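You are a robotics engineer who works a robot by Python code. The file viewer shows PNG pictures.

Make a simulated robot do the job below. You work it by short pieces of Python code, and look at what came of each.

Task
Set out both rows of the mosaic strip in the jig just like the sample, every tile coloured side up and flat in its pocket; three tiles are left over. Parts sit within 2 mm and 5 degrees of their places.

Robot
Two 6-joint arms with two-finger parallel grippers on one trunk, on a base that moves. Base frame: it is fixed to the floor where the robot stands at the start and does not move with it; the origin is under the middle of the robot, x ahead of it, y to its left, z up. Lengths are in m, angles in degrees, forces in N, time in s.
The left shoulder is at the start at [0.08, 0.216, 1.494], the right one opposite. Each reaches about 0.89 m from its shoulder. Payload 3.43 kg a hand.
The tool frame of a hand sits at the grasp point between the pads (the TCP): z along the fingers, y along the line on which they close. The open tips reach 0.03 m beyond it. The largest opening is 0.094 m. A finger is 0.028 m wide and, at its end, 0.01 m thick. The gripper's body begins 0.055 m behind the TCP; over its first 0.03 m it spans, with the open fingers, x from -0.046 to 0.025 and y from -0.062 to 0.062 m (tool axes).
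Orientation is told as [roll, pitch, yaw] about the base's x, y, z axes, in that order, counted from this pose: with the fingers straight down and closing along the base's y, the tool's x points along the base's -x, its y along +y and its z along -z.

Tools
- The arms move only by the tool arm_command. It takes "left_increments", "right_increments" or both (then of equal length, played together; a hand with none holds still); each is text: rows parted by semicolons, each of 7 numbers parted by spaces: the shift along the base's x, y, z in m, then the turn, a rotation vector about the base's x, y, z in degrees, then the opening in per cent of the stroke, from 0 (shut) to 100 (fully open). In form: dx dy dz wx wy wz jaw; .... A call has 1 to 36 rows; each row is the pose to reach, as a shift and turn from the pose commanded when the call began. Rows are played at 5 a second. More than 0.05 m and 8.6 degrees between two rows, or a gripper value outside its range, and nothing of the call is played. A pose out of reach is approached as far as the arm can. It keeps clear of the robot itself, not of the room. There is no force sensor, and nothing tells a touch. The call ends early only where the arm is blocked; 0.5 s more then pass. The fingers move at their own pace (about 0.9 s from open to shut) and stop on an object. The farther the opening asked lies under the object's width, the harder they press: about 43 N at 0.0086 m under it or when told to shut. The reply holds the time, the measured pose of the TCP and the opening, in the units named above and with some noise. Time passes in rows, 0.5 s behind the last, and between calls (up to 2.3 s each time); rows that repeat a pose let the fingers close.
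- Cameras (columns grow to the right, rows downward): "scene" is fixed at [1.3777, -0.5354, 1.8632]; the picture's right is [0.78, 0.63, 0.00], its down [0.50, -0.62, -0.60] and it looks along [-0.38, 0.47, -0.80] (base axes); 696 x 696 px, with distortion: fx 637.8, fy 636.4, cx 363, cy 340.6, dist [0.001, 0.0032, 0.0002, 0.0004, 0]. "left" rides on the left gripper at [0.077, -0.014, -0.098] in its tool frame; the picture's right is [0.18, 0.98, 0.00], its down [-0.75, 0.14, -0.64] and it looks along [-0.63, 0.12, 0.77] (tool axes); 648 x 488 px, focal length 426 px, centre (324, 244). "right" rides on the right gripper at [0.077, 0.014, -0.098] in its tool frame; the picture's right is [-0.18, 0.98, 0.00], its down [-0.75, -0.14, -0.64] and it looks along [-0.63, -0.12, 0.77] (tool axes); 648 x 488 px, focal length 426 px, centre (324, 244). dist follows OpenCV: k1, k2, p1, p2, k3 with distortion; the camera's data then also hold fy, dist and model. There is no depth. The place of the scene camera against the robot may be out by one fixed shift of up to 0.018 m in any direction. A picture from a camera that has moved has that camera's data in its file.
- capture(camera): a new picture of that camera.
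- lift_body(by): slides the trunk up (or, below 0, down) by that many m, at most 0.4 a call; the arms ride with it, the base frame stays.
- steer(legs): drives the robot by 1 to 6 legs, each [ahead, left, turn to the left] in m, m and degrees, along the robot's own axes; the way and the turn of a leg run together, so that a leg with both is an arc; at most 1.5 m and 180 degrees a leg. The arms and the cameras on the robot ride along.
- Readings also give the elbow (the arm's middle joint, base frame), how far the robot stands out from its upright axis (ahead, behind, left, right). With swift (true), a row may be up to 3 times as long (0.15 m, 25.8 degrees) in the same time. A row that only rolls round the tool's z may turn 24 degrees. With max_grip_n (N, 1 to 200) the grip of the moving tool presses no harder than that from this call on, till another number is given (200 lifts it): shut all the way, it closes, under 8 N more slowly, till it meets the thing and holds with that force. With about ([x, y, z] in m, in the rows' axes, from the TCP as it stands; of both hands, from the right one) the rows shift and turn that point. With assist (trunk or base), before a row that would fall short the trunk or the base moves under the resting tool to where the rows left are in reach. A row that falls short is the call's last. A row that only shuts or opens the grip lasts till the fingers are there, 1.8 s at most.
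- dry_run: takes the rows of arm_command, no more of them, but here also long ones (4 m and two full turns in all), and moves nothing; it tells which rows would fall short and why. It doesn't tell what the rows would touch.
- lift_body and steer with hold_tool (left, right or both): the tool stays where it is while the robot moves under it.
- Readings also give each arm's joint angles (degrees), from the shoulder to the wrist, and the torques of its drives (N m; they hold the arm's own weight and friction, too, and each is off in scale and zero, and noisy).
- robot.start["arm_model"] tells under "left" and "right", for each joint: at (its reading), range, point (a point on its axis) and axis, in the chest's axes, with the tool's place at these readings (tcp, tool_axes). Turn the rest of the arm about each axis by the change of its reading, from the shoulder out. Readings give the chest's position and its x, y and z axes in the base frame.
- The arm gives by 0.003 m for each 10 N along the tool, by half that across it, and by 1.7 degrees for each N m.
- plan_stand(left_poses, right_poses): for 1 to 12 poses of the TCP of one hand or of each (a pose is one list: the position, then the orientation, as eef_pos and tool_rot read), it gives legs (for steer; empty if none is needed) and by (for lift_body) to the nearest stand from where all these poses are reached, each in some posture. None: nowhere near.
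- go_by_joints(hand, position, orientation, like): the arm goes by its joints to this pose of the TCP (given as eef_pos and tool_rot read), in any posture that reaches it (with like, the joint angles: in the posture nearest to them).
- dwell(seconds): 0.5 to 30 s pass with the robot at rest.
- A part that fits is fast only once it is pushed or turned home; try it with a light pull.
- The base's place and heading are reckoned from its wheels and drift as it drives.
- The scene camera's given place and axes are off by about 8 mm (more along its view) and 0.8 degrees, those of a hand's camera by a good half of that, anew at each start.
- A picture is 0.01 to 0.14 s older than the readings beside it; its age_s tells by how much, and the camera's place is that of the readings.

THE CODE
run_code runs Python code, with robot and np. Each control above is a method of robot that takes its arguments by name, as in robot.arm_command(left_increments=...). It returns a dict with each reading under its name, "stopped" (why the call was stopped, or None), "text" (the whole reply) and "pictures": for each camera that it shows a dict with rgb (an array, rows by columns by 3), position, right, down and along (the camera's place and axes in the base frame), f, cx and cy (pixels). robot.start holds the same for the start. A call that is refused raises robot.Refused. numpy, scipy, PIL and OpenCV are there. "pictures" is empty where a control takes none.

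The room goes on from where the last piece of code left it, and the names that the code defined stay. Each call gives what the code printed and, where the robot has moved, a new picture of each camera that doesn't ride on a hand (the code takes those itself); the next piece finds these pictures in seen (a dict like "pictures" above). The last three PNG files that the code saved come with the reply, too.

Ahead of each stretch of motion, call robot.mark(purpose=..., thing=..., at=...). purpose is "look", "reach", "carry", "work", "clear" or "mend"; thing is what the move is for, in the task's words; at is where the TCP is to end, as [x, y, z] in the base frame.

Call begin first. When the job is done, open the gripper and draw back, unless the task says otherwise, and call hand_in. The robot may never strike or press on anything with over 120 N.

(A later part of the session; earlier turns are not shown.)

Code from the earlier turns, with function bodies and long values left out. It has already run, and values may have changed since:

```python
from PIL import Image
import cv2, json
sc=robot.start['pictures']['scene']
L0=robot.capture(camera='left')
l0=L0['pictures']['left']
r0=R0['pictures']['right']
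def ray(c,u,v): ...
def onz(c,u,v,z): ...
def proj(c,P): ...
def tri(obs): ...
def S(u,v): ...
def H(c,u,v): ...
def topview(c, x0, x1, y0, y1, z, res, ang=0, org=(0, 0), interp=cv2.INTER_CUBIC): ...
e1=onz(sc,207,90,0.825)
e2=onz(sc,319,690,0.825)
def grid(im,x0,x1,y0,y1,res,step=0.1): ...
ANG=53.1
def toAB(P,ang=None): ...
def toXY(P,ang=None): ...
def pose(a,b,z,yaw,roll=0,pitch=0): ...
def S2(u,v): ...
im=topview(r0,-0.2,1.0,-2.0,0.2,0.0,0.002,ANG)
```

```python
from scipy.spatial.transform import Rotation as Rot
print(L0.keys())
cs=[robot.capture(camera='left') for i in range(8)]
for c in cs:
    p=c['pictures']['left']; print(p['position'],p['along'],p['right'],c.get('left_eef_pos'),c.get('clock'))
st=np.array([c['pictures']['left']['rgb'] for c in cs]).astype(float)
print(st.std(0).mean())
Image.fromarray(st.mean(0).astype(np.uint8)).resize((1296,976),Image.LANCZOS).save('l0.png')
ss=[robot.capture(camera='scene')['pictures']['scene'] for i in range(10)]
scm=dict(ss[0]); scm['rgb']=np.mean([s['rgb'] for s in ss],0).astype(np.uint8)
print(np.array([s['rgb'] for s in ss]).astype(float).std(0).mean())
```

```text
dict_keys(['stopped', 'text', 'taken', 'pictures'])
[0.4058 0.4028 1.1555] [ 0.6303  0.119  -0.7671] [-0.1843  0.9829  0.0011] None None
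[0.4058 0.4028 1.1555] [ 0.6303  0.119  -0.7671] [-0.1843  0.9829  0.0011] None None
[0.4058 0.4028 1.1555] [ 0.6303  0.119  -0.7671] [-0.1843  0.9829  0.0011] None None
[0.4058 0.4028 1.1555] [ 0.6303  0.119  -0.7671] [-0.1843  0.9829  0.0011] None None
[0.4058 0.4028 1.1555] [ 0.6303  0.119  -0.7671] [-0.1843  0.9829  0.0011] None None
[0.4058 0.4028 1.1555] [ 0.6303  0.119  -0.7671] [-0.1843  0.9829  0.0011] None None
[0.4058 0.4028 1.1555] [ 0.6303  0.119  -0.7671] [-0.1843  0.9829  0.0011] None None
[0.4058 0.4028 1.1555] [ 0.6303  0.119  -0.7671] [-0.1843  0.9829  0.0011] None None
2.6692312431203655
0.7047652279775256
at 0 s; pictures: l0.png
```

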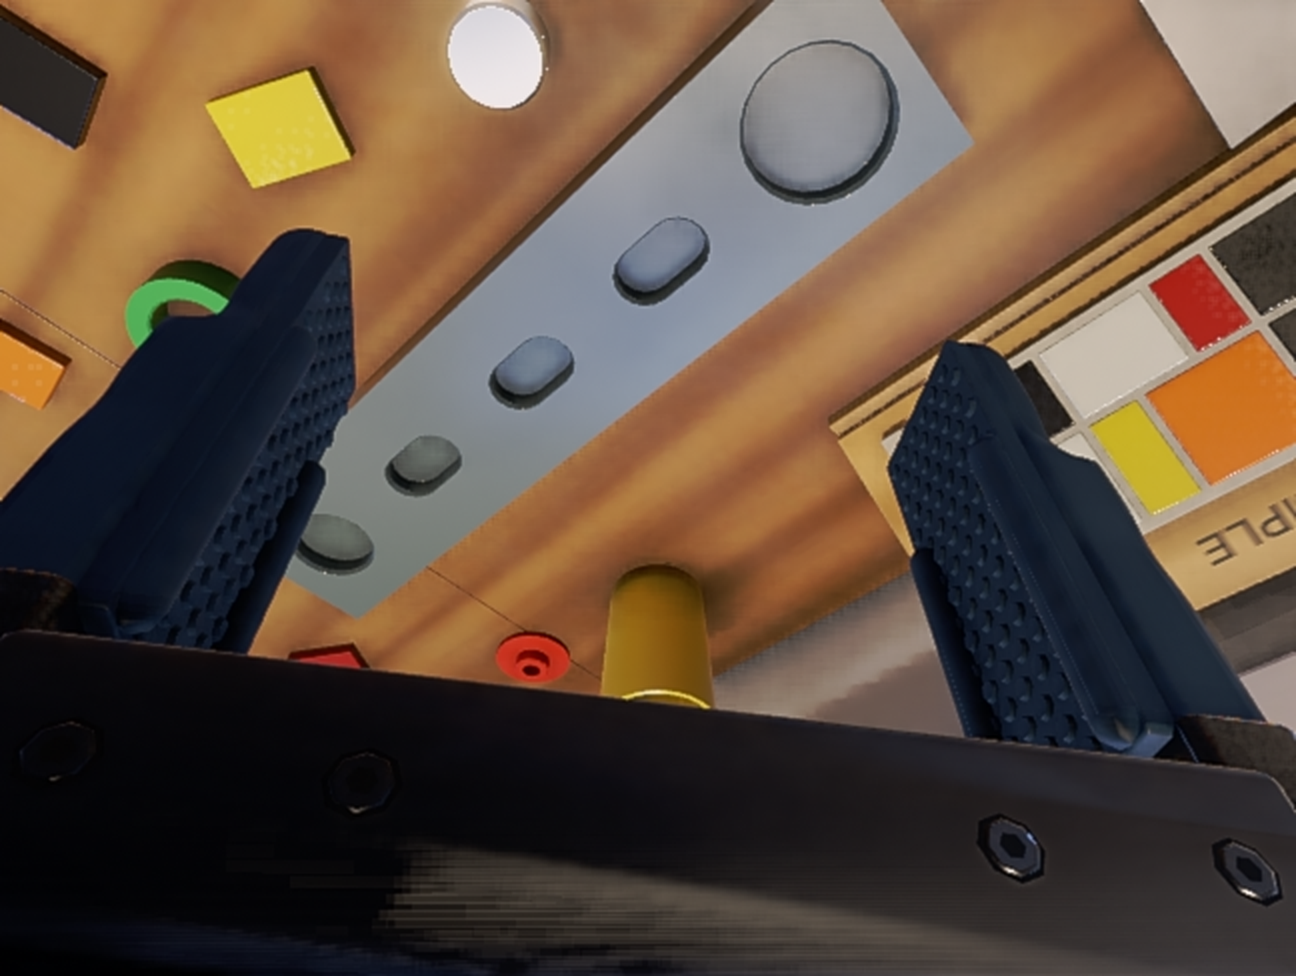

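```python
from scipy.optimize import least_squares
import pickle
D0=np.diag([-1.,1,-1])
def Rz(d): return Rot.from_euler('z',d,degrees=True).as_matrix()
def Ryaw(yaw,pitch=0,roll=0):
    # pitch/roll about the tool's own (yawed) horizontal axes
    return Rz(yaw)@Rot.from_euler('y',pitch,degrees=True).as_matrix()@Rot.from_euler('x',roll,degrees=True).as_matrix()@D0
def Rrpy(r): return Rot.from_euler('xyz',r,degrees=True).as_matrix()@D0
def rpy(R): return Rot.from_matrix(R@D0).as_euler('xyz',degrees=True)
def orth(M):
    U,_,V=np.linalg.svd(M);return U@V
def camR(c): return orth(np.array([c['right'],c['down'],c['along']]).T)
AM=robot.start['arm_model']
Cax=np.array(robot.start['chest axes']).T
MOUNT={}
for h,c in (('left',l0),('right',r0)):
    Rt=orth(Cax@np.array(AM[h]['tool_axes']).T); pt=np.array(robot.start[h+'_eef_pos'])
    print(h,rpy(Rt),Rt.T@(c['position']-pt)); print(Rt.T@camR(c))
    Rt=Rrpy(robot.start[h+'_tool_rot']);print(Rt.T@(c['position']-pt)); print(Rt.T@camR(c))
def fk(h,q):
    m=AM[h];R=np.eye(3);t=np.zeros(3);pts=[]
    for i in range(7):
        ax=np.array(m['axis'][i]);p=np.array(m['point'][i]);pts.append(R@p+t)
        if np.linalg.norm(ax)<.5: continue
        Ri=Rot.from_rotvec(ax/np.linalg.norm(ax)*np.radians(q[i]-m['at'][i])).as_matrix()
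        t=t+R@(p-Ri@p);R=R@Ri
    return R@np.array(m['tcp'])+t,R@orth(np.array(m['tool_axes']).T),np.array(pts)
def ik(h,p,R,base,q0=None):
    # base=(x,y,heading,chest z)
    Rb=Rz(base[2]);o=np.array([base[0],base[1],base[3]]);pl=Rb.T@(np.array(p)-o);Rl=Rb.T@R
    m=AM[h];idx=[0,1,3,4,5,6];rg=np.array(m['range'])[idx]+[-.2,.2]
    if q0 is None:
        sh=np.array(m['point'][1]);d=np.degrees(np.arctan2(pl[1]-sh[1],pl[0]-sh[0]));yw=(rpy(Rl)[2]-d+180)%360-180
        q0=np.array([d if h=='left' else -d,25,0,70,0,-95,yw])
    def f(x):
        q=np.zeros(7);q[idx]=x;a,B,_=fk(h,q)
        return np.r_[a-pl,0.2*Rot.from_matrix(B@Rl.T).as_rotvec()]
    r=least_squares(f,np.clip(np.array(q0)[idx],rg[:,0]+.01,rg[:,1]-.01),bounds=(rg[:,0],rg[:,1]))
    q=np.zeros(7);q[idx]=r.x
    return q,np.linalg.norm(r.fun),fk(h,q)[2]@Rb.T+o
b0=(0,0,0,1.493)
for a,b,z,y in [(0.45,0.30,0.86,-65),(0.45,0.30,0.93,-65),(0.525,0.25,0.86,34),(0.545,-0.255,0.86,-62),(0.475,-0.31,0.86,-37),(0.515,-0.435,0.86,-37),(0.435,0.16,0.87,-37),(0.435,0.07,0.93,-37)]:
    q,e,P=ik('left',toXY([a,b,z]),Ryaw(y),b0);print(a,b,q.round(1),round(e,4),toAB(P[3]))
```

```text
left [ 0.0172 -0.0286  0.0057] [ 0.077  -0.0131 -0.0975]
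[[ 0.1842 -0.7545 -0.63  ]
 [ 0.9829  0.1408  0.1187]
 [-0.0009 -0.6411  0.7675]]
[ 0.077  -0.0131 -0.0975]
[[ 0.1843 -0.7541 -0.6303]
 [ 0.9829  0.1407  0.119 ]
 [-0.0011 -0.6415  0.7671]]
right [ 0.0458 -0.1203 -0.    ] [ 0.0775  0.0148 -0.0969]
[[-0.183  -0.7535 -0.6314]
 [ 0.9831 -0.1407 -0.117 ]
 [-0.0007 -0.6422  0.7666]]
[ 0.0775  0.0149 -0.0968]
[[-0.183  -0.7533 -0.6317]
 [ 0.9831 -0.1401 -0.1177]
 [ 0.0001 -0.6426  0.7662]]
0.45 0.3 [  98.7   -3.5    0.    88.5   -0.   -85.1 -163.7] 0.0 [0.2307 0.0764 1.1292]
0.45 0.3 [  98.7   -4.5    0.   102.2   -0.   -97.7 -163.7] 0.0 [0.2262 0.0718 1.129 ]
0.525 0.25 [ 84.3   1.    0.   83.6  -0.  -84.6 -50.3] 0.0 [0.2574 0.0881 1.1315]
0.545 -0.255 [  8.5  18.8   0.   60.2   0.  -79.  -70.5] 0.0 [ 0.3282 -0.0409  1.162 ]
0.475 -0.31 [ -2.8  18.3   0.   60.9   0.  -79.2 -34.3] 0.0 [ 0.3038 -0.0575  1.1607]
0.515 -0.435 [ -6.4  46.8   0.   12.5   0.  -54.2 -30.6] 0.0296 [ 0.3671 -0.1839  1.2723]
0.435 0.16 [  76.8  -18.4    0.   103.7   -0.   -85.4 -113.8] 0.0 [0.1479 0.0339 1.1375]
0.435 0.07 [ 54.3 -22.6   0.  117.5  -0.  -95.  -91.3] 0.0 [0.1154 0.0636 1.1443]
at 0 s; pictures: none, as the robot has not moved
```

```python
from scipy.spatial.transform import Slerp
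from scipy.interpolate import CubicSpline, PchipInterpolator
def nomR(h):
    s=1 if h=='left' else -1
    return orth(np.array([[s*0.1838,-0.7540,-0.6307],[0.9830,s*0.1410,s*0.1180],[0,-0.6416,0.7670]]))
MR={h:nomR(h) for h in ('left','right')}
MT={'left':np.array([0.077,-0.014,-0.098]),'right':np.array([0.077,0.014,-0.098])}
last=robot.start
JAW={'left':100.,'right':100.}
SHOTS=[]
def shot(h,n=3,tag=''):
    cs=[robot.capture(camera=h)['pictures'][h] for i in range(n)]
    c=dict(cs[-1]);c['rgb']=np.mean([x['rgb'] for x in cs],0).round().astype(np.uint8)
    c['hand']=h;c['tag']=tag;c['read']={k:v for k,v in last.items() if k not in('pictures','text','arm_model')}
    c['Rt']=camR(c)@MR[h].T;c['pt']=np.array(c['position'])-c['Rt']@MT[h];c['id']=len(SHOTS)
    SHOTS.append(c);return c
def cur(h):
    c=robot.capture(camera=h)['pictures'][h];R=camR(c)@MR[h].T
    return np.array(c['position'])-R@MT[h],R
def path(h,wps,jaw=None,step=0.045,rstep=8.0,n=None,jawat=(0,1),start=None,ease=0.5):
    # wps: list of (p,R); smooth path from the present pose through them
    p0,R0=cur(h) if start is None else start
    P=np.array([p0]+[w[0] for w in wps]);Rs=Rot.from_matrix([R0]+[w[1] for w in wps])
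    d=np.maximum(np.linalg.norm(np.diff(P,axis=0),axis=1)/step,np.degrees((Rs[1:]*Rs[:-1].inv()).magnitude())/rstep)+1e-3
    s=np.r_[0,np.cumsum(d)];fp=PchipInterpolator(s,P);fr=Slerp(s,Rs)
    N=max(1,int(np.ceil(s[-1]))) if n is None else n
    while True:
        t=np.arange(N+1)/N;u=np.clip(((1-ease)*t+ease*(3*t*t-2*t**3))*s[-1],0,s[-1])
        Q=fp(u);RR=fr(u)
        if np.linalg.norm(np.diff(Q,axis=0),axis=1).max()<=min(step*1.08,0.0495) and np.degrees((RR[1:]*RR[:-1].inv()).magnitude()).max()<=rstep*1.06: break
        N+=1
    j0=JAW[h];j1=j0 if jaw is None else jaw
    J=j0+(j1-j0)*np.clip((t-jawat[0])/(jawat[1]-jawat[0]),0,1)
    rv=(RR*Rot.from_matrix(R0).inv()).as_rotvec(degrees=True)
    return np.c_[Q-p0,rv,J][1:]
def txt(rows): return '; '.join(' '.join('%.5f'%x for x in r) for r in rows)
def play(left=None,right=None,show=True,**kw):
    global last
    a={}
    if left is not None and right is not None:
        n=max(len(left),len(right));left=np.r_[left,np.repeat(left[-1:],n-len(left),0)];right=np.r_[right,np.repeat(right[-1:],n-len(right),0)]
    if left is not None: a['left_increments']=txt(left)
    if right is not None: a['right_increments']=txt(right)
    r=robot.arm_command(**a,**kw);last=r
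    for h,x in (('left',left),('right',right)):
        if x is not None:
            JAW[h]=float(x[-1][6])
            if show:
                p,R=cur(h);print(h,len(x),'rows ab',toAB(p),'rpy',rpy(R).round(2),'open',r[h+'_opening'],'read-cam',np.array(r[h+'_eef_pos'])-p,'chest z',r['chest position'][2],'t',r['clock'])
    if r['stopped']: print('STOPPED',r['stopped'],r['text'])
    return r
def go(h,wps,jaw=None,kw={},**k): return play(**{h:path(h,wps,jaw,**k)},**kw)
def W(a,b,z,yaw,pitch=0,roll=0): return (toXY([a,b,z]),Ryaw(yaw,pitch,roll))
def save(c,name,k=2): Image.fromarray(c['rgb']).resize((int(c['rgb'].shape[1]*k),int(c['rgb'].shape[0]*k)),Image.LANCZOS).save(name)
def mark(purpose,thing,p): robot.mark(purpose=purpose,thing=thing,at=[round(float(x),4) for x in p])
s0=shot('left',5,'start');sr0=shot('right',5,'start')
mark('reach','narrow red tile',toXY([0.45,0.30,0.858]))
go('left',[W(0.50,-0.05,0.99,-20)],85); s1=shot('left');save(s1,'a1.png')
go('left',[W(0.47,0.08,0.96,-35)],72); s2=shot('left');save(s2,'a2.png')
go('left',[W(0.455,0.20,0.93,-50)],62); s3=shot('left');save(s3,'a3.png')
print(last['text'])
```

```text
left 5 rows ab [ 0.4987 -0.0492  0.9883] rpy [ -0.26  -0.1  -19.97] open 0.0801 read-cam [0.0007 0.0005 0.0002] chest z 1.4932 t 1.5
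left 4 rows ab [0.4841 0.0255 0.973 ] rpy [  0.2   -0.11 -28.93] open 0.0708 read-cam [-0.0001  0.0007 -0.0001] chest z 1.4931 t 2.7
left 5 rows ab [0.4824 0.0248 0.9731] rpy [  0.1   -0.11 -28.97] open 0.0661 read-cam [-0.0002  0.0005  0.0005] chest z 1.4931 t 3.6
clock: 3.6
left_eef_pos: [0.2696, 0.4012, 0.9736]
left_tool_rot: [0.1, -0.1, -29.0]
left_opening: 0.0661
left_joint angles: [44.6, -14.0, 0.0, 118.7, 0.0, -104.5, -73.6]
left_joint torques: [-0.5, 2.58, -0.17, 4.82, -0.08, 0.02, -0.03]
left_elbow: [0.0445, 0.1773, 1.1339]
left hand out of reach, approached as far as the arm can: row 1 (row 1: the arm would meet the robot's body; short by 0.028 m and 3.0 degrees)
right_eef_pos: [0.5334, -0.0203, 1.0807]
right_tool_rot: [0.1, -0.1, 0.0]
right_opening: 0.094
right_joint angles: [-23.3, 25.8, 0.0, 89.4, 0.0, -115.1, 23.3]
right_joint torques: [0.35, 18.02, -1.02, 7.29, 0.01, 0.06, -0.09]
right_elbow: [0.2559, -0.141, 1.1841]
left joints allow a turn about the tool's z of: [90.0, -240.0]
trunk travel left (down, up): [-0.826, 0.014]
robot x, y, heading: [-0.0003, 0.0039, -0.1]
stands out: [0.585, 0.332, 0.456, 0.307]
chest position: [0.0001, -0.0001, 1.4931]
chest axes: [[1.0, 0.0, 0.0], [0.0, 1.0, 0.0], [0.0, 0.0, 1.0]]
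at 4 s; pictures: scene, a1.png, a2.png, a3.png
```

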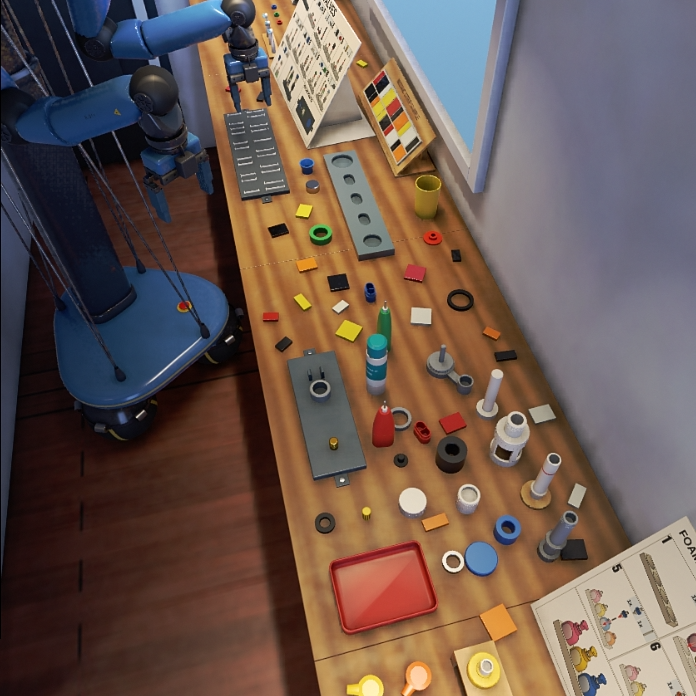

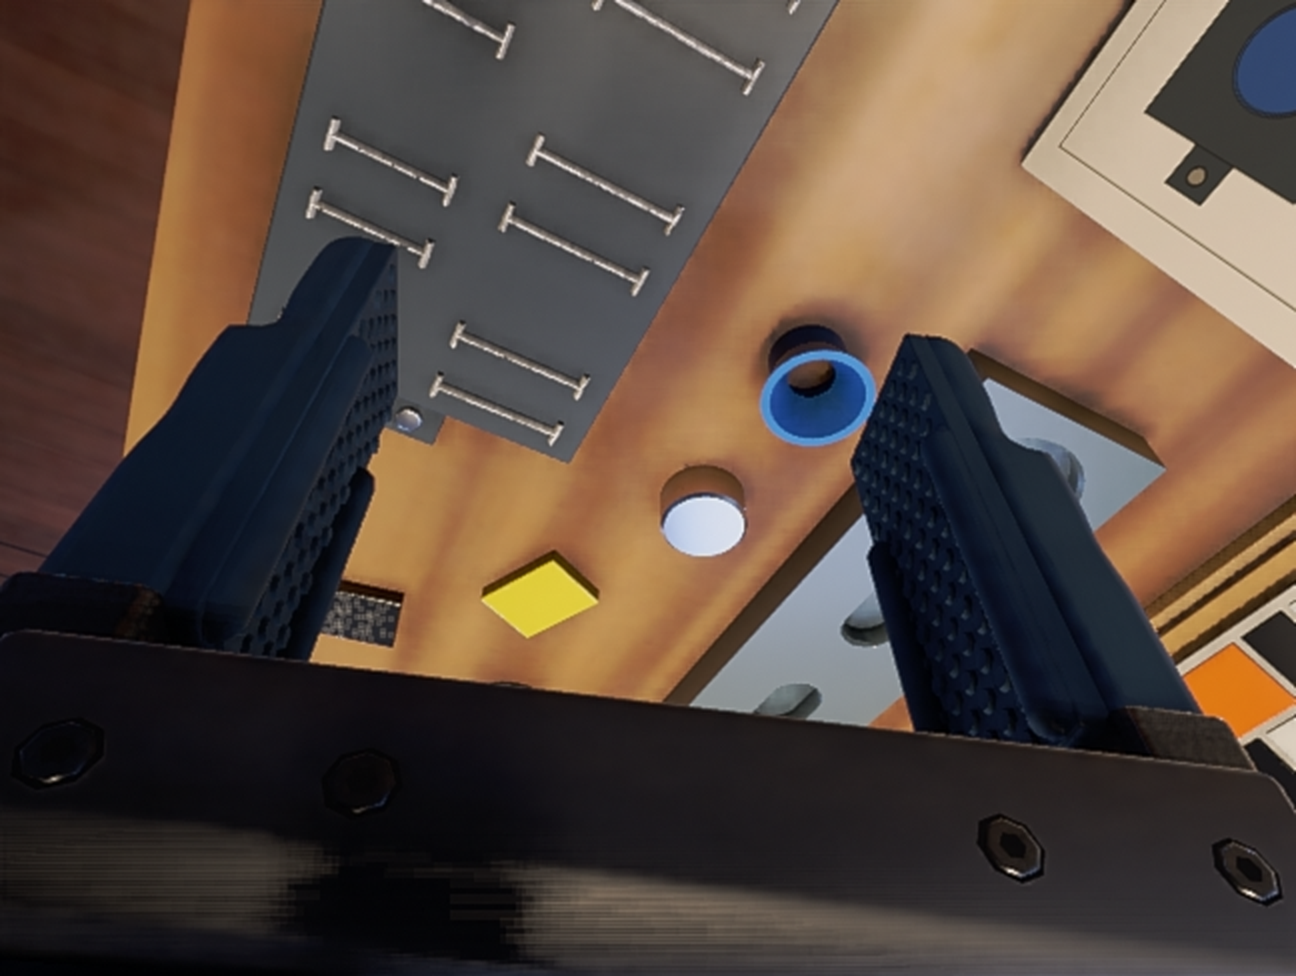

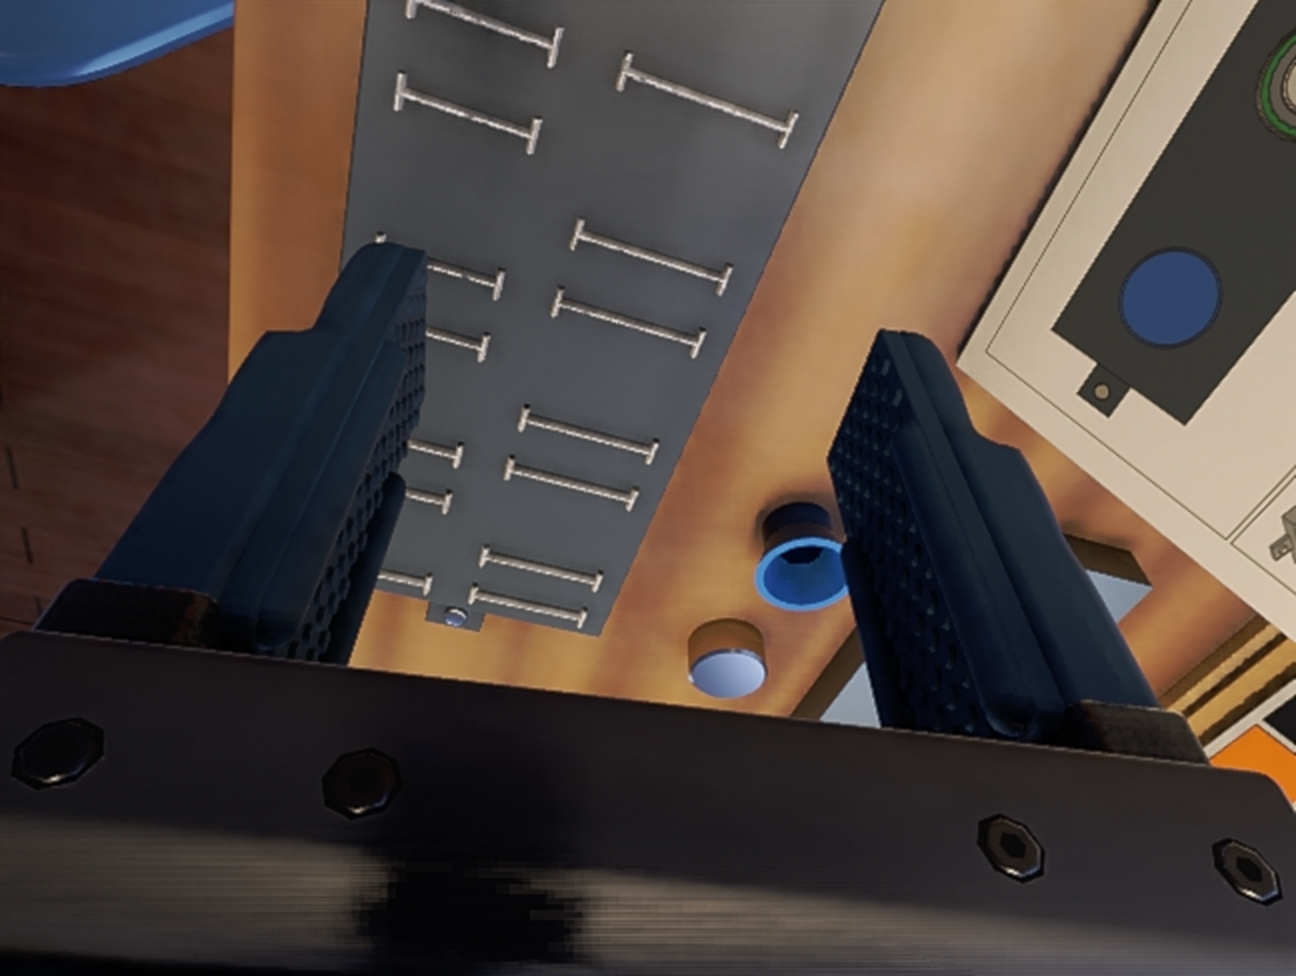

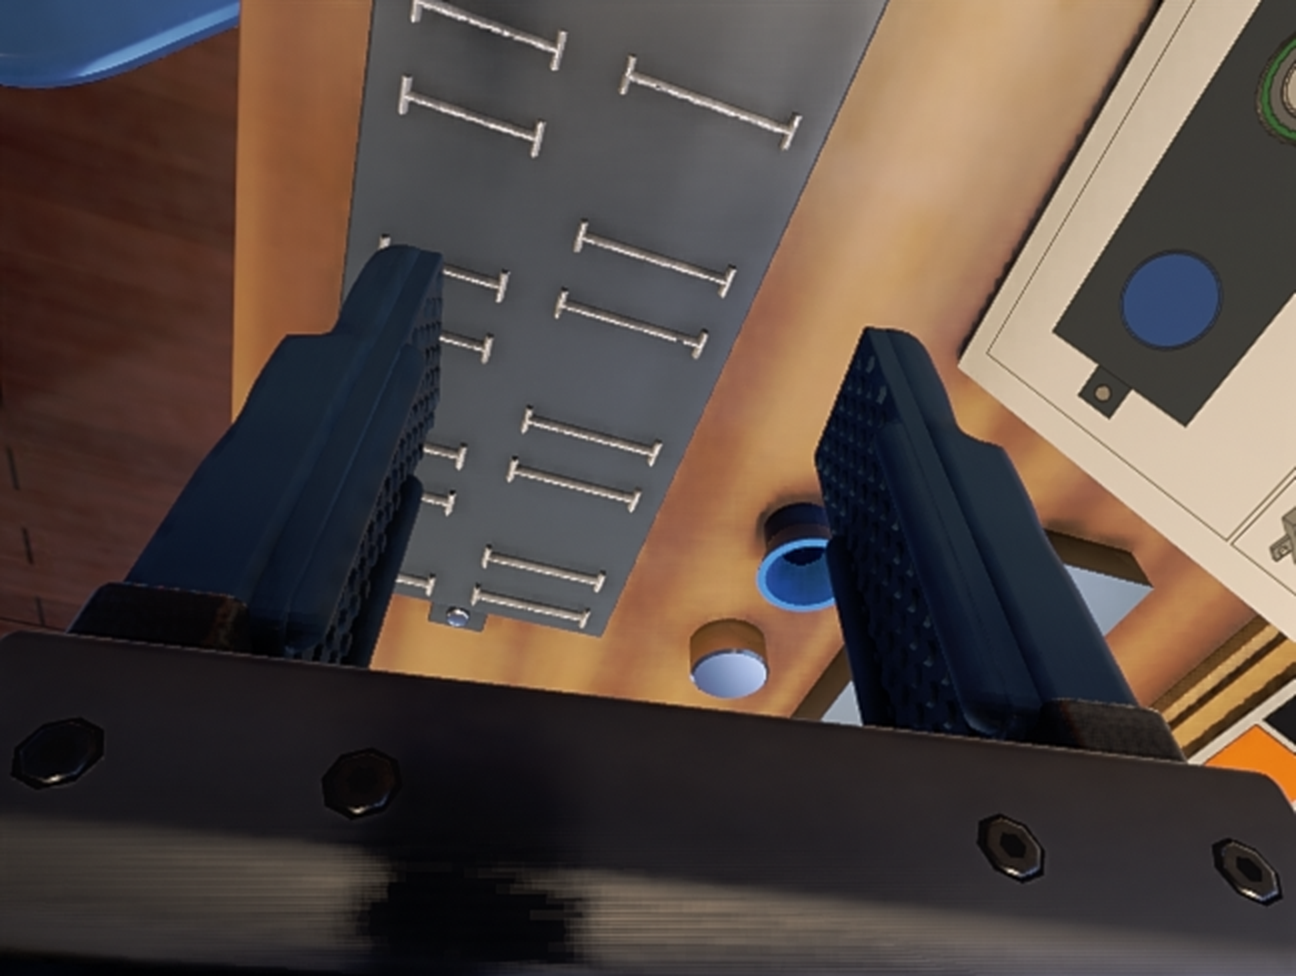

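```python
def dry(h,wps,jaw=None):
    p0,R0=cur(h)
    rows=[np.r_[p-p0,Rot.from_matrix(R@R0.T).as_rotvec(degrees=True),JAW[h] if jaw is None else jaw] for p,R in wps]
    return robot.dry_run(**{h+'_increments':txt(rows)})
r=dry('left',[W(0.45,0.30,0.9,-65)]);print(r.keys());print(r['text'])
r=dry('left',[W(0.5,0.0,0.9,-37)]);print(r['text'])
print(last.keys())
JAW['left']=last['left_opening']/0.094*100
```

```text
dict_keys(['stopped', 'text', 'left hand would fall short', 'pictures'])
left hand would fall short: row 1 (row 1: the arm would meet the robot's body; short by 0.287 m and 36.0 degrees; another posture of the arm reaches the last pose; with assist the robot looks for a place from which the rows are in reach)
every row is in reach
dict_keys(['stopped', 'text', 'clock', 'left_eef_pos', 'left_tool_rot', 'left_opening', 'left_joint angles', 'left_joint torques', 'left_elbow', 'left hand out of reach, approached as far as the arm can', 'right_eef_pos', 'right_tool_rot', 'right_opening', 'right_joint angles', 'right_joint torques', 'right_elbow', "left joints allow a turn about the tool's z of", 'trunk travel left (down, up)', 'robot x, y, heading', 'stands out', 'chest position', 'chest axes', 'pictures'])
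at 4 s; pictures: scene
```

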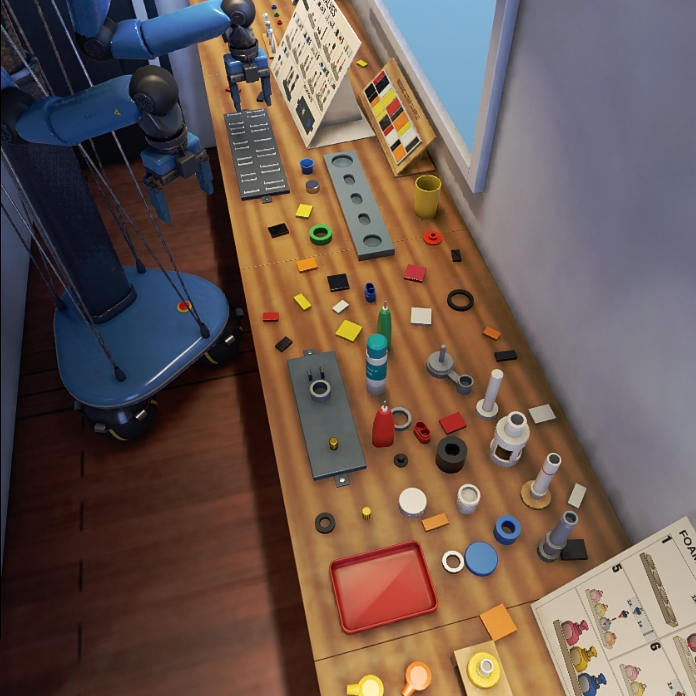

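```python
import re
def short(r):
    t=r['text']
    if 'every row is in reach' in t: return 0,0,''
    m=re.search(r'row (\d+): ([^;]*); short by ([\d.]+) m',t)
    return (int(m.group(1)),float(m.group(3)),m.group(2)) if m else (-1,-1,t)
sh=np.array([0.0796,0.2155])
for z in (0.86,0.95):
  for th in (-90,-75,-60,-45,-30,-15,0,15,30,45,60,75,90,105):
    def PP(t,r): return (np.r_[sh+r*np.array([np.cos(np.radians(t)),np.sin(np.radians(t))]),z],Ryaw(t-60))
    w=[PP(t,0.47) for t in np.linspace(45,th,6)]+[PP(th,0.12)]
    row,s,why=short(dry('left',w))
    rr=0.12+s
    q,e,P=ik('left',*PP(th,rr),b0)
    print(z,th,row,round(rr,3),why,q[:4].round(0),P[3].round(3))
```

```text
0.86 -90 4 0.278 the arm would meet the other arm [-90. -11.   0.  96.] [0.08  0.25  1.131]
0.86 -75 4 0.204 the arm would meet the other arm [-75. -23.   0. 105.] [0.052 0.318 1.145]
0.86 -60 4 0.135 the arm would meet the other arm [-60. -33.   0. 111.] [-0.004  0.36   1.17 ]
0.86 -45 5 0.204 the arm would meet the other arm [-45. -23.   0. 105.] [0.005 0.29  1.145]
0.86 -30 6 0.231 the arm would meet the other arm [-30. -19.   0. 102.] [0.01  0.256 1.138]
0.86 -15 0 0.12  [-15. -35.   0. 112.] [-0.094  0.262  1.176]
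0.86 0 0 0.12  [ -0. -35.   0. 112.] [-0.1    0.216  1.176]
0.86 15 0 0.12  [ 15. -35.   0. 112.] [-0.094  0.169  1.176]
0.86 30 7 0.237 the arm would meet the robot's body [ 30. -18.   0. 101.] [0.015 0.178 1.137]
0.86 45 7 0.265 the arm would meet the robot's body [ 45. -13.   0.  98.] [0.046 0.182 1.132]
0.86 60 7 0.272 the arm would meet the robot's body [ 60. -12.   0.  97.] [0.059 0.18  1.131]
0.86 75 7 0.266 the arm would meet the robot's body [ 75. -13.   0.  98.] [0.068 0.17  1.132]
0.86 90 7 0.256 the arm would meet the robot's body [ 90. -15.   0.  99.] [0.08  0.159 1.133]
0.86 105 7 0.265 the arm would meet the robot's body [105. -13.   0.  98.] [0.092 0.17  1.132]
0.95 -90 4 0.28 the arm would meet the other arm [-90. -12.   0. 113.] [0.08  0.254 1.131]
0.95 -75 4 0.205 the arm would meet the other arm [-75. -24.   0. 122.] [0.05  0.326 1.147]
0.95 -60 4 0.137 the arm would meet the other arm [-60. -36.   0. 128.] [-0.011  0.373  1.178]
0.95 -45 5 0.207 the arm would meet the other arm [-45. -24.   0. 122.] [0.    0.295 1.147]
0.95 -30 6 0.233 the arm would meet the other arm [-30. -20.   0. 119.] [0.005 0.259 1.139]
0.95 -15 0 0.12  [-15. -39.   0. 130.] [-0.112  0.267  1.187]
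0.95 0 0 0.12  [ -0. -39.   0. 130.] [-0.118  0.216  1.187]
0.95 15 7 0.135 the arm would meet the robot's body [ 15. -36.   0. 129.] [-0.098  0.168  1.179]
0.95 30 7 0.245 the arm would meet the robot's body [ 30. -18.   0. 118.] [0.015 0.178 1.137]
0.95 45 7 0.27 the arm would meet the robot's body [ 45. -14.   0. 114.] [0.045 0.181 1.132]
0.95 60 7 0.275 the arm would meet the robot's body [ 60. -13.   0. 114.] [0.058 0.177 1.132]
0.95 75 7 0.271 the arm would meet the robot's body [ 75. -13.   0. 114.] [0.067 0.169 1.132]
0.95 90 7 0.264 the arm would meet the robot's body [ 90. -15.   0. 115.] [0.08  0.161 1.133]
0.95 105 7 0.271 the arm would meet the robot's body [105. -13.   0. 114.] [0.092 0.169 1.132]
at 4 s; pictures: scene
```

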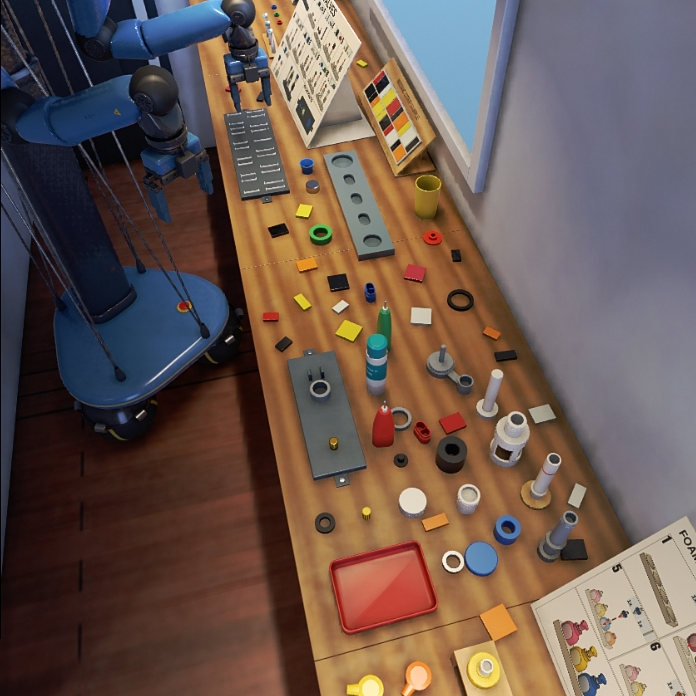

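```python
_play=play
def play(left=None,right=None,show=True,**kw):
    a={}
    if left is not None and right is not None:
        n=max(len(left),len(right));left=np.r_[left,np.repeat(left[-1:],n-len(left),0)];right=np.r_[right,np.repeat(right[-1:],n-len(right),0)]
    if left is not None: a['left_increments']=txt(left)
    if right is not None: a['right_increments']=txt(right)
    d=robot.dry_run(**a)
    if 'every row is in reach' not in d['text'] or 'fall short' in d['text']: raise RuntimeError('dry run: '+d['text'])
    r=_play(left,right,show,**kw)
    if r['stopped'] or any('out of reach' in k for k in r): raise RuntimeError(r['text'])
    return r
def both(wl,wr,jl=None,jr=None,**k):
    L=path('left',wl,jl,**k);R=path('right',wr,jr,**k);n=max(len(L),len(R))
    return play(path('left',wl,jl,n=n,**k),path('right',wr,jr,n=n,**k))
mark('reach','narrow red tile',toXY([0.45,0.30,0.858]))
both([(np.array([0.33,0.45,0.99]),Ryaw(62))],[(np.array([0.425,-0.105,0.99]),Ryaw(65))],62,58)
s4=shot('left');sr1=shot('right');save(s4,'a1.png')
Image.fromarray((255*(sr1['rgb']/255)**0.6).astype(np.uint8)).resize((1296,976),Image.LANCZOS).save('a2.png')
```

```text
left 14 rows ab [0.5606 0.0093 0.9898] rpy [ 0.25  0.11 61.91] open 0.058 read-cam [ 0.0013 -0.001  -0.0013] chest z 1.4931 t 7.2
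right 14 rows ab [ 0.1727 -0.4038  0.9919] rpy [-0.04 -0.07 65.06] open 0.0601 read-cam [-0.0006 -0.0018  0.0011] chest z 1.4931 t 7.2
at 7 s; pictures: scene, a1.png, a2.png
```

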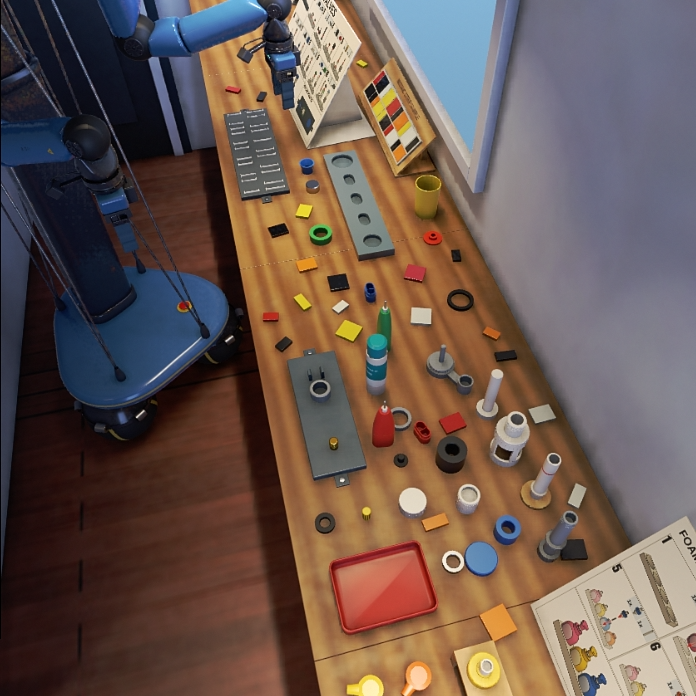

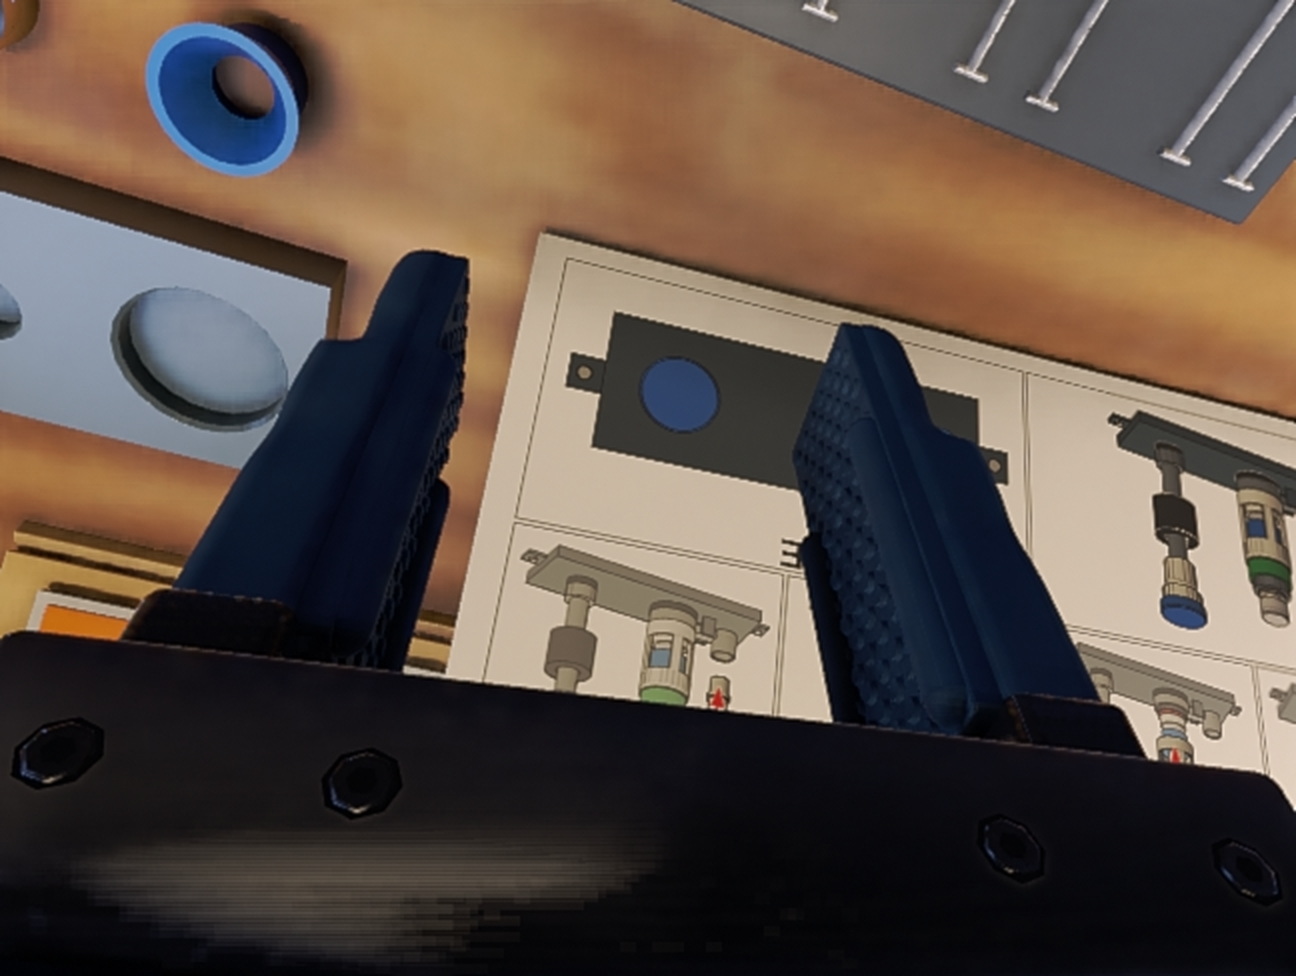

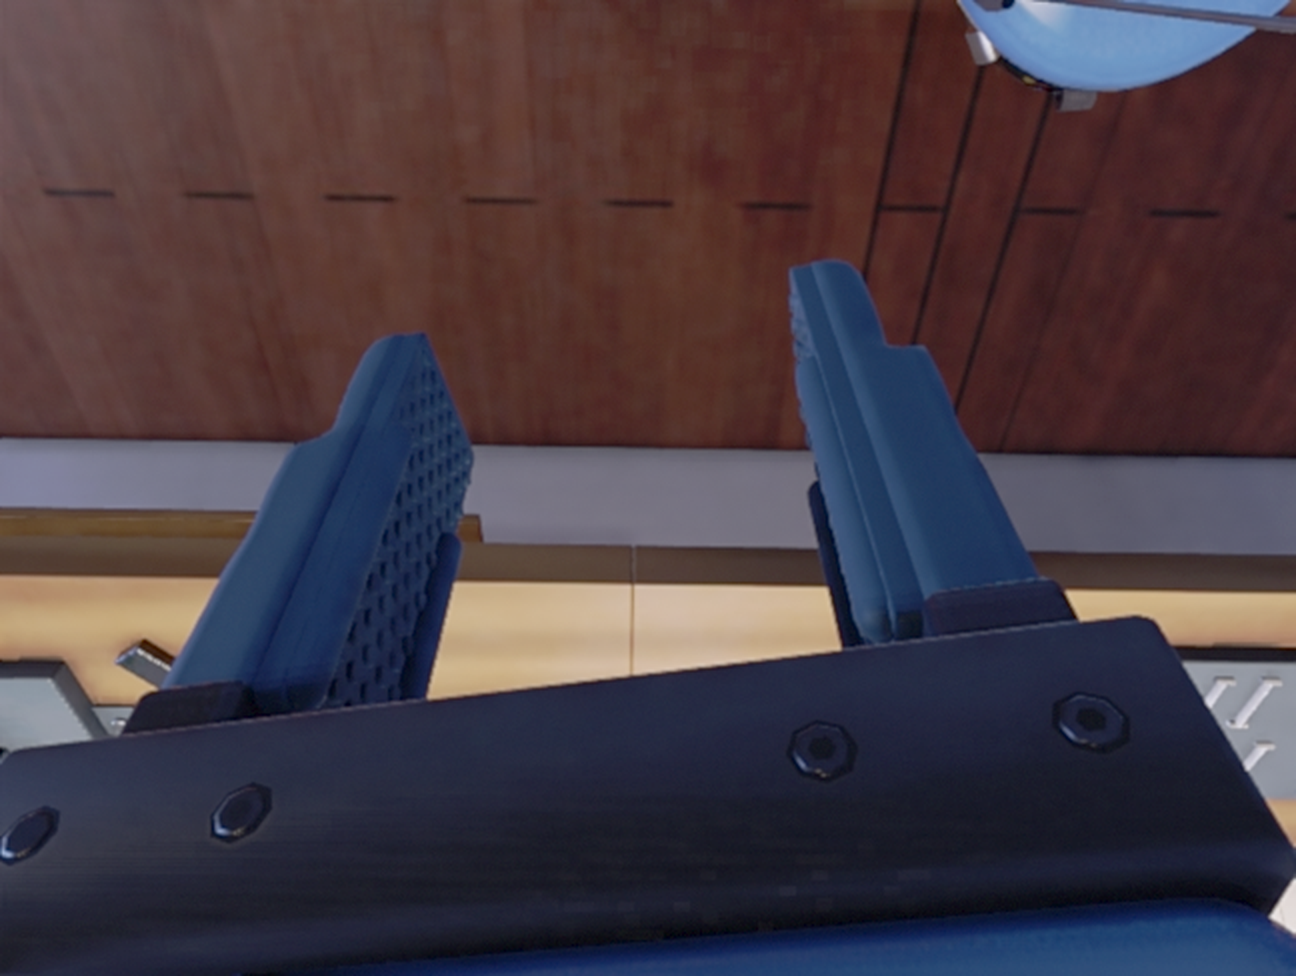

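```python
def base():
    x,y,h=last['robot x, y, heading'];return np.array([x,y]),h
def chest():
    p=np.array(last['chest position']);ax=np.array(last['chest axes']);return p[0],p[1],np.degrees(np.arctan2(ax[0][1],ax[0][0])),p[2]
def legto(a,b,head):
    x,y,h,_=chest();d=Rz(-h)[:2,:2]@(toXY([a,b,0])[:2]-[x,y]);th=np.radians(head-h)
    if abs(th)>1e-4: d=Rz(-np.degrees(th)/2)[:2,:2]@d*(th/2)/np.sin(th/2)
    return [float(d[0]),float(d[1]),float(np.degrees(th))]
def drive(legs,**k):
    global last
    last=robot.steer(legs=legs,**k);c=chest()
    print('stopped',last['stopped'],'base',last['robot x, y, heading'],'chest ab',toAB([c[0],c[1],c[3]]),c[2],'t',last['clock'])
    if last['stopped']: raise RuntimeError(last['text'])
    return last
scA=robot.capture(camera='scene')['pictures']['scene']
lg=legto(0.12,-0.15,ANG);print(lg)
drive([lg]);print(last['text'])
s5=shot('left');sr2=shot('right');save(s5,'a1.png');save(sr2,'a2.png')
Image.fromarray((255*(sr1['rgb'][220:320,0:330]/255)**0.6).astype(np.uint8)).resize((1320,400),Image.LANCZOS).save('a3.png')
```

```text
[0.18023682608493233, -0.08345441208583053, 53.1]
stopped None base [0.1953, 0.0039, 50.9] chest ab [ 0.1219 -0.1534  1.4944] 51.29276369804567 t 9.8
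clock: 9.8
left_eef_pos: [0.0482, 0.545, 0.988]
left_tool_rot: [0.2, 0.1, 113.1]
left_opening: 0.058
left_joint angles: [43.5, -0.9, 0.0, 108.9, -0.1, -108.1, 18.4]
left_joint torques: [-0.32, 5.84, 0.29, 4.79, -0.12, 0.12, -0.04]
left_elbow: [0.0724, 0.2328, 1.131]
right_eef_pos: [0.5451, 0.2722, 0.9925]
right_tool_rot: [-0.1, 0.1, 116.3]
right_opening: 0.0541
right_joint angles: [-17.7, 2.0, 0.0, 106.3, -0.1, -108.3, -47.4]
right_joint torques: [0.6, 9.6, -1.05, 7.75, 0.02, 0.04, -0.13]
right_elbow: [0.4332, -0.0219, 1.1323]
trunk travel left (down, up): [-0.826, 0.014]
robot x, y, heading: [0.1953, 0.0039, 50.9]
stands out: [0.482, 0.398, 0.507, 0.351]
chest position: [0.1959, 0.0054, 1.4944]
chest axes: [[0.6253, 0.7803, -0.0014], [-0.7803, 0.6253, 0.0003], [0.0011, 0.0009, 1.0]]
at 10 s; pictures: scene, a1.png, a2.png, a3.png
```

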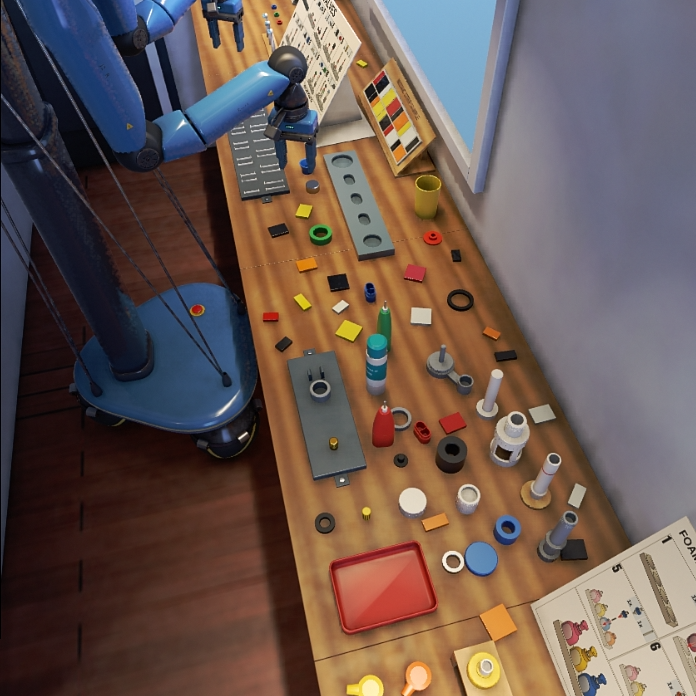

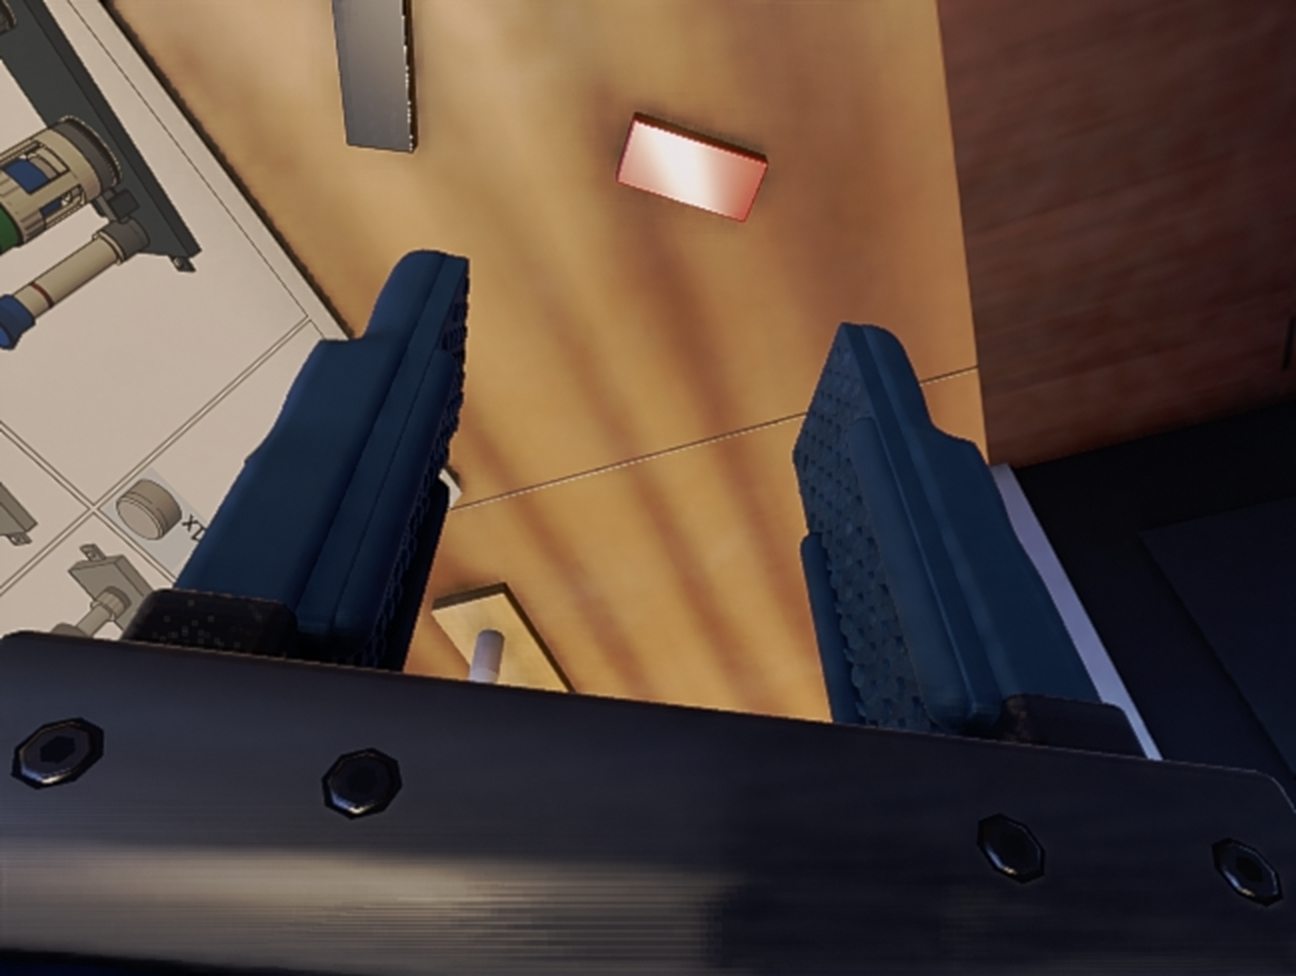

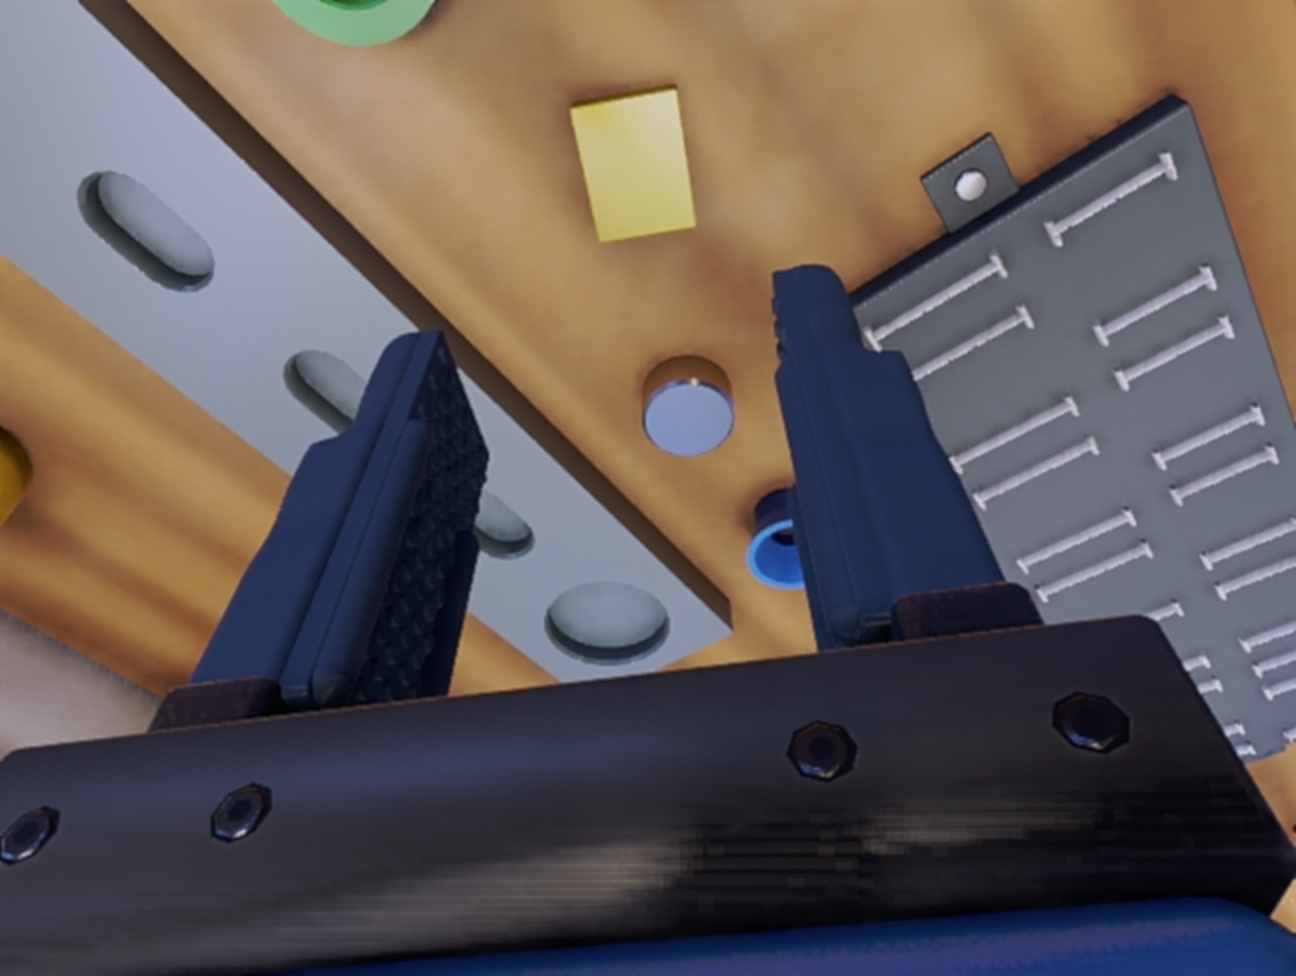

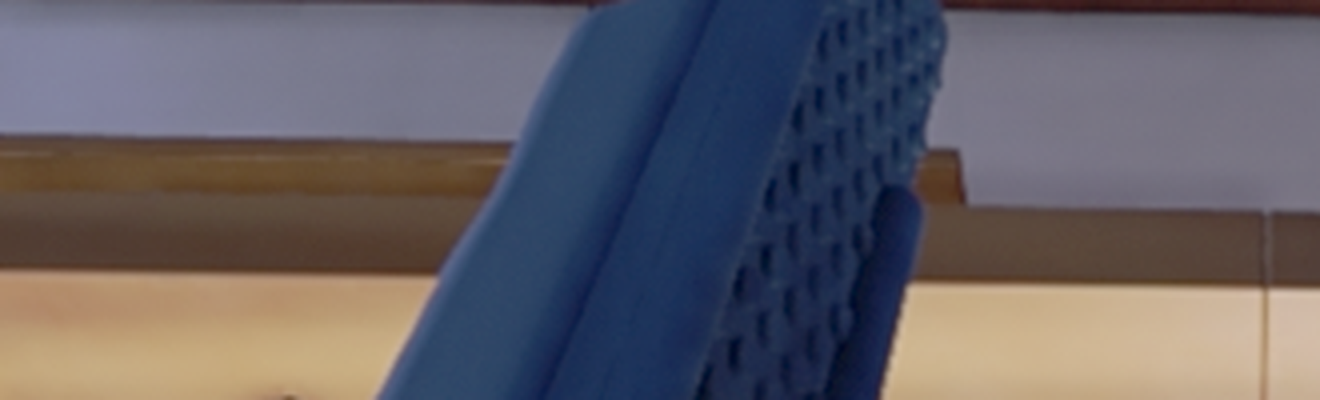

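```python
def crop(c,u0,v0,u1,v1,k=8,gam=1.0,marks=None,tick=10,interp=Image.BICUBIC):
    im=Image.fromarray((255*(c['rgb']/255.)**gam).astype(np.uint8)).crop((u0,v0,u1,v1)).resize(((u1-u0)*k,(v1-v0)*k),interp);im=np.array(im)
    if tick:
        for u in range(-(-u0//tick)*tick,u1,tick):
            x=int((u-u0+.5)*k);cv2.line(im,(x,0),(x,8),(0,255,255),1);cv2.putText(im,str(u),(x-12,20),0,0.4,(0,255,255),1)
        for v in range(-(-v0//tick)*tick,v1,tick):
            y=int((v-v0+.5)*k);cv2.line(im,(0,y),(8,y),(0,255,255),1);cv2.putText(im,str(v),(10,y+4),0,0.4,(0,255,255),1)
    if marks is not None:
        for m in marks:
            m=np.atleast_2d(m);q=np.round(((m-[u0,v0]+.5)*k-.5)*16).astype(np.int32)
            if len(m)==1: cv2.circle(im,tuple(map(int,q[0])),40,(0,255,0),1,cv2.LINE_AA,4)
            else: cv2.polylines(im,[q],False,(0,255,0),1,cv2.LINE_AA,4)
    return im
def out(im,name): Image.fromarray(im).save(name)
out(crop(sr2,450,35,630,200,7),'a1.png')
out(crop(s4,470,0,648,120,8),'a2.png')
out(np.hstack([crop(s5,170,115,260,260,8,0.55),crop(s5,385,150,475,295,8,0.55)]),'a3.png')
print([ (c['id'],c['hand'],c['read'][c['hand']+'_opening']) for c in SHOTS])
```

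```text
[(0, 'left', 0.0943), (1, 'right', 0.094), (2, 'left', 0.0801), (3, 'left', 0.0708), (4, 'left', 0.0661), (5, 'left', 0.058), (6, 'right', 0.0601), (7, 'left', 0.058), (8, 'right', 0.0541)]
at 10 s; pictures: a1.png, a2.png, a3.png
```

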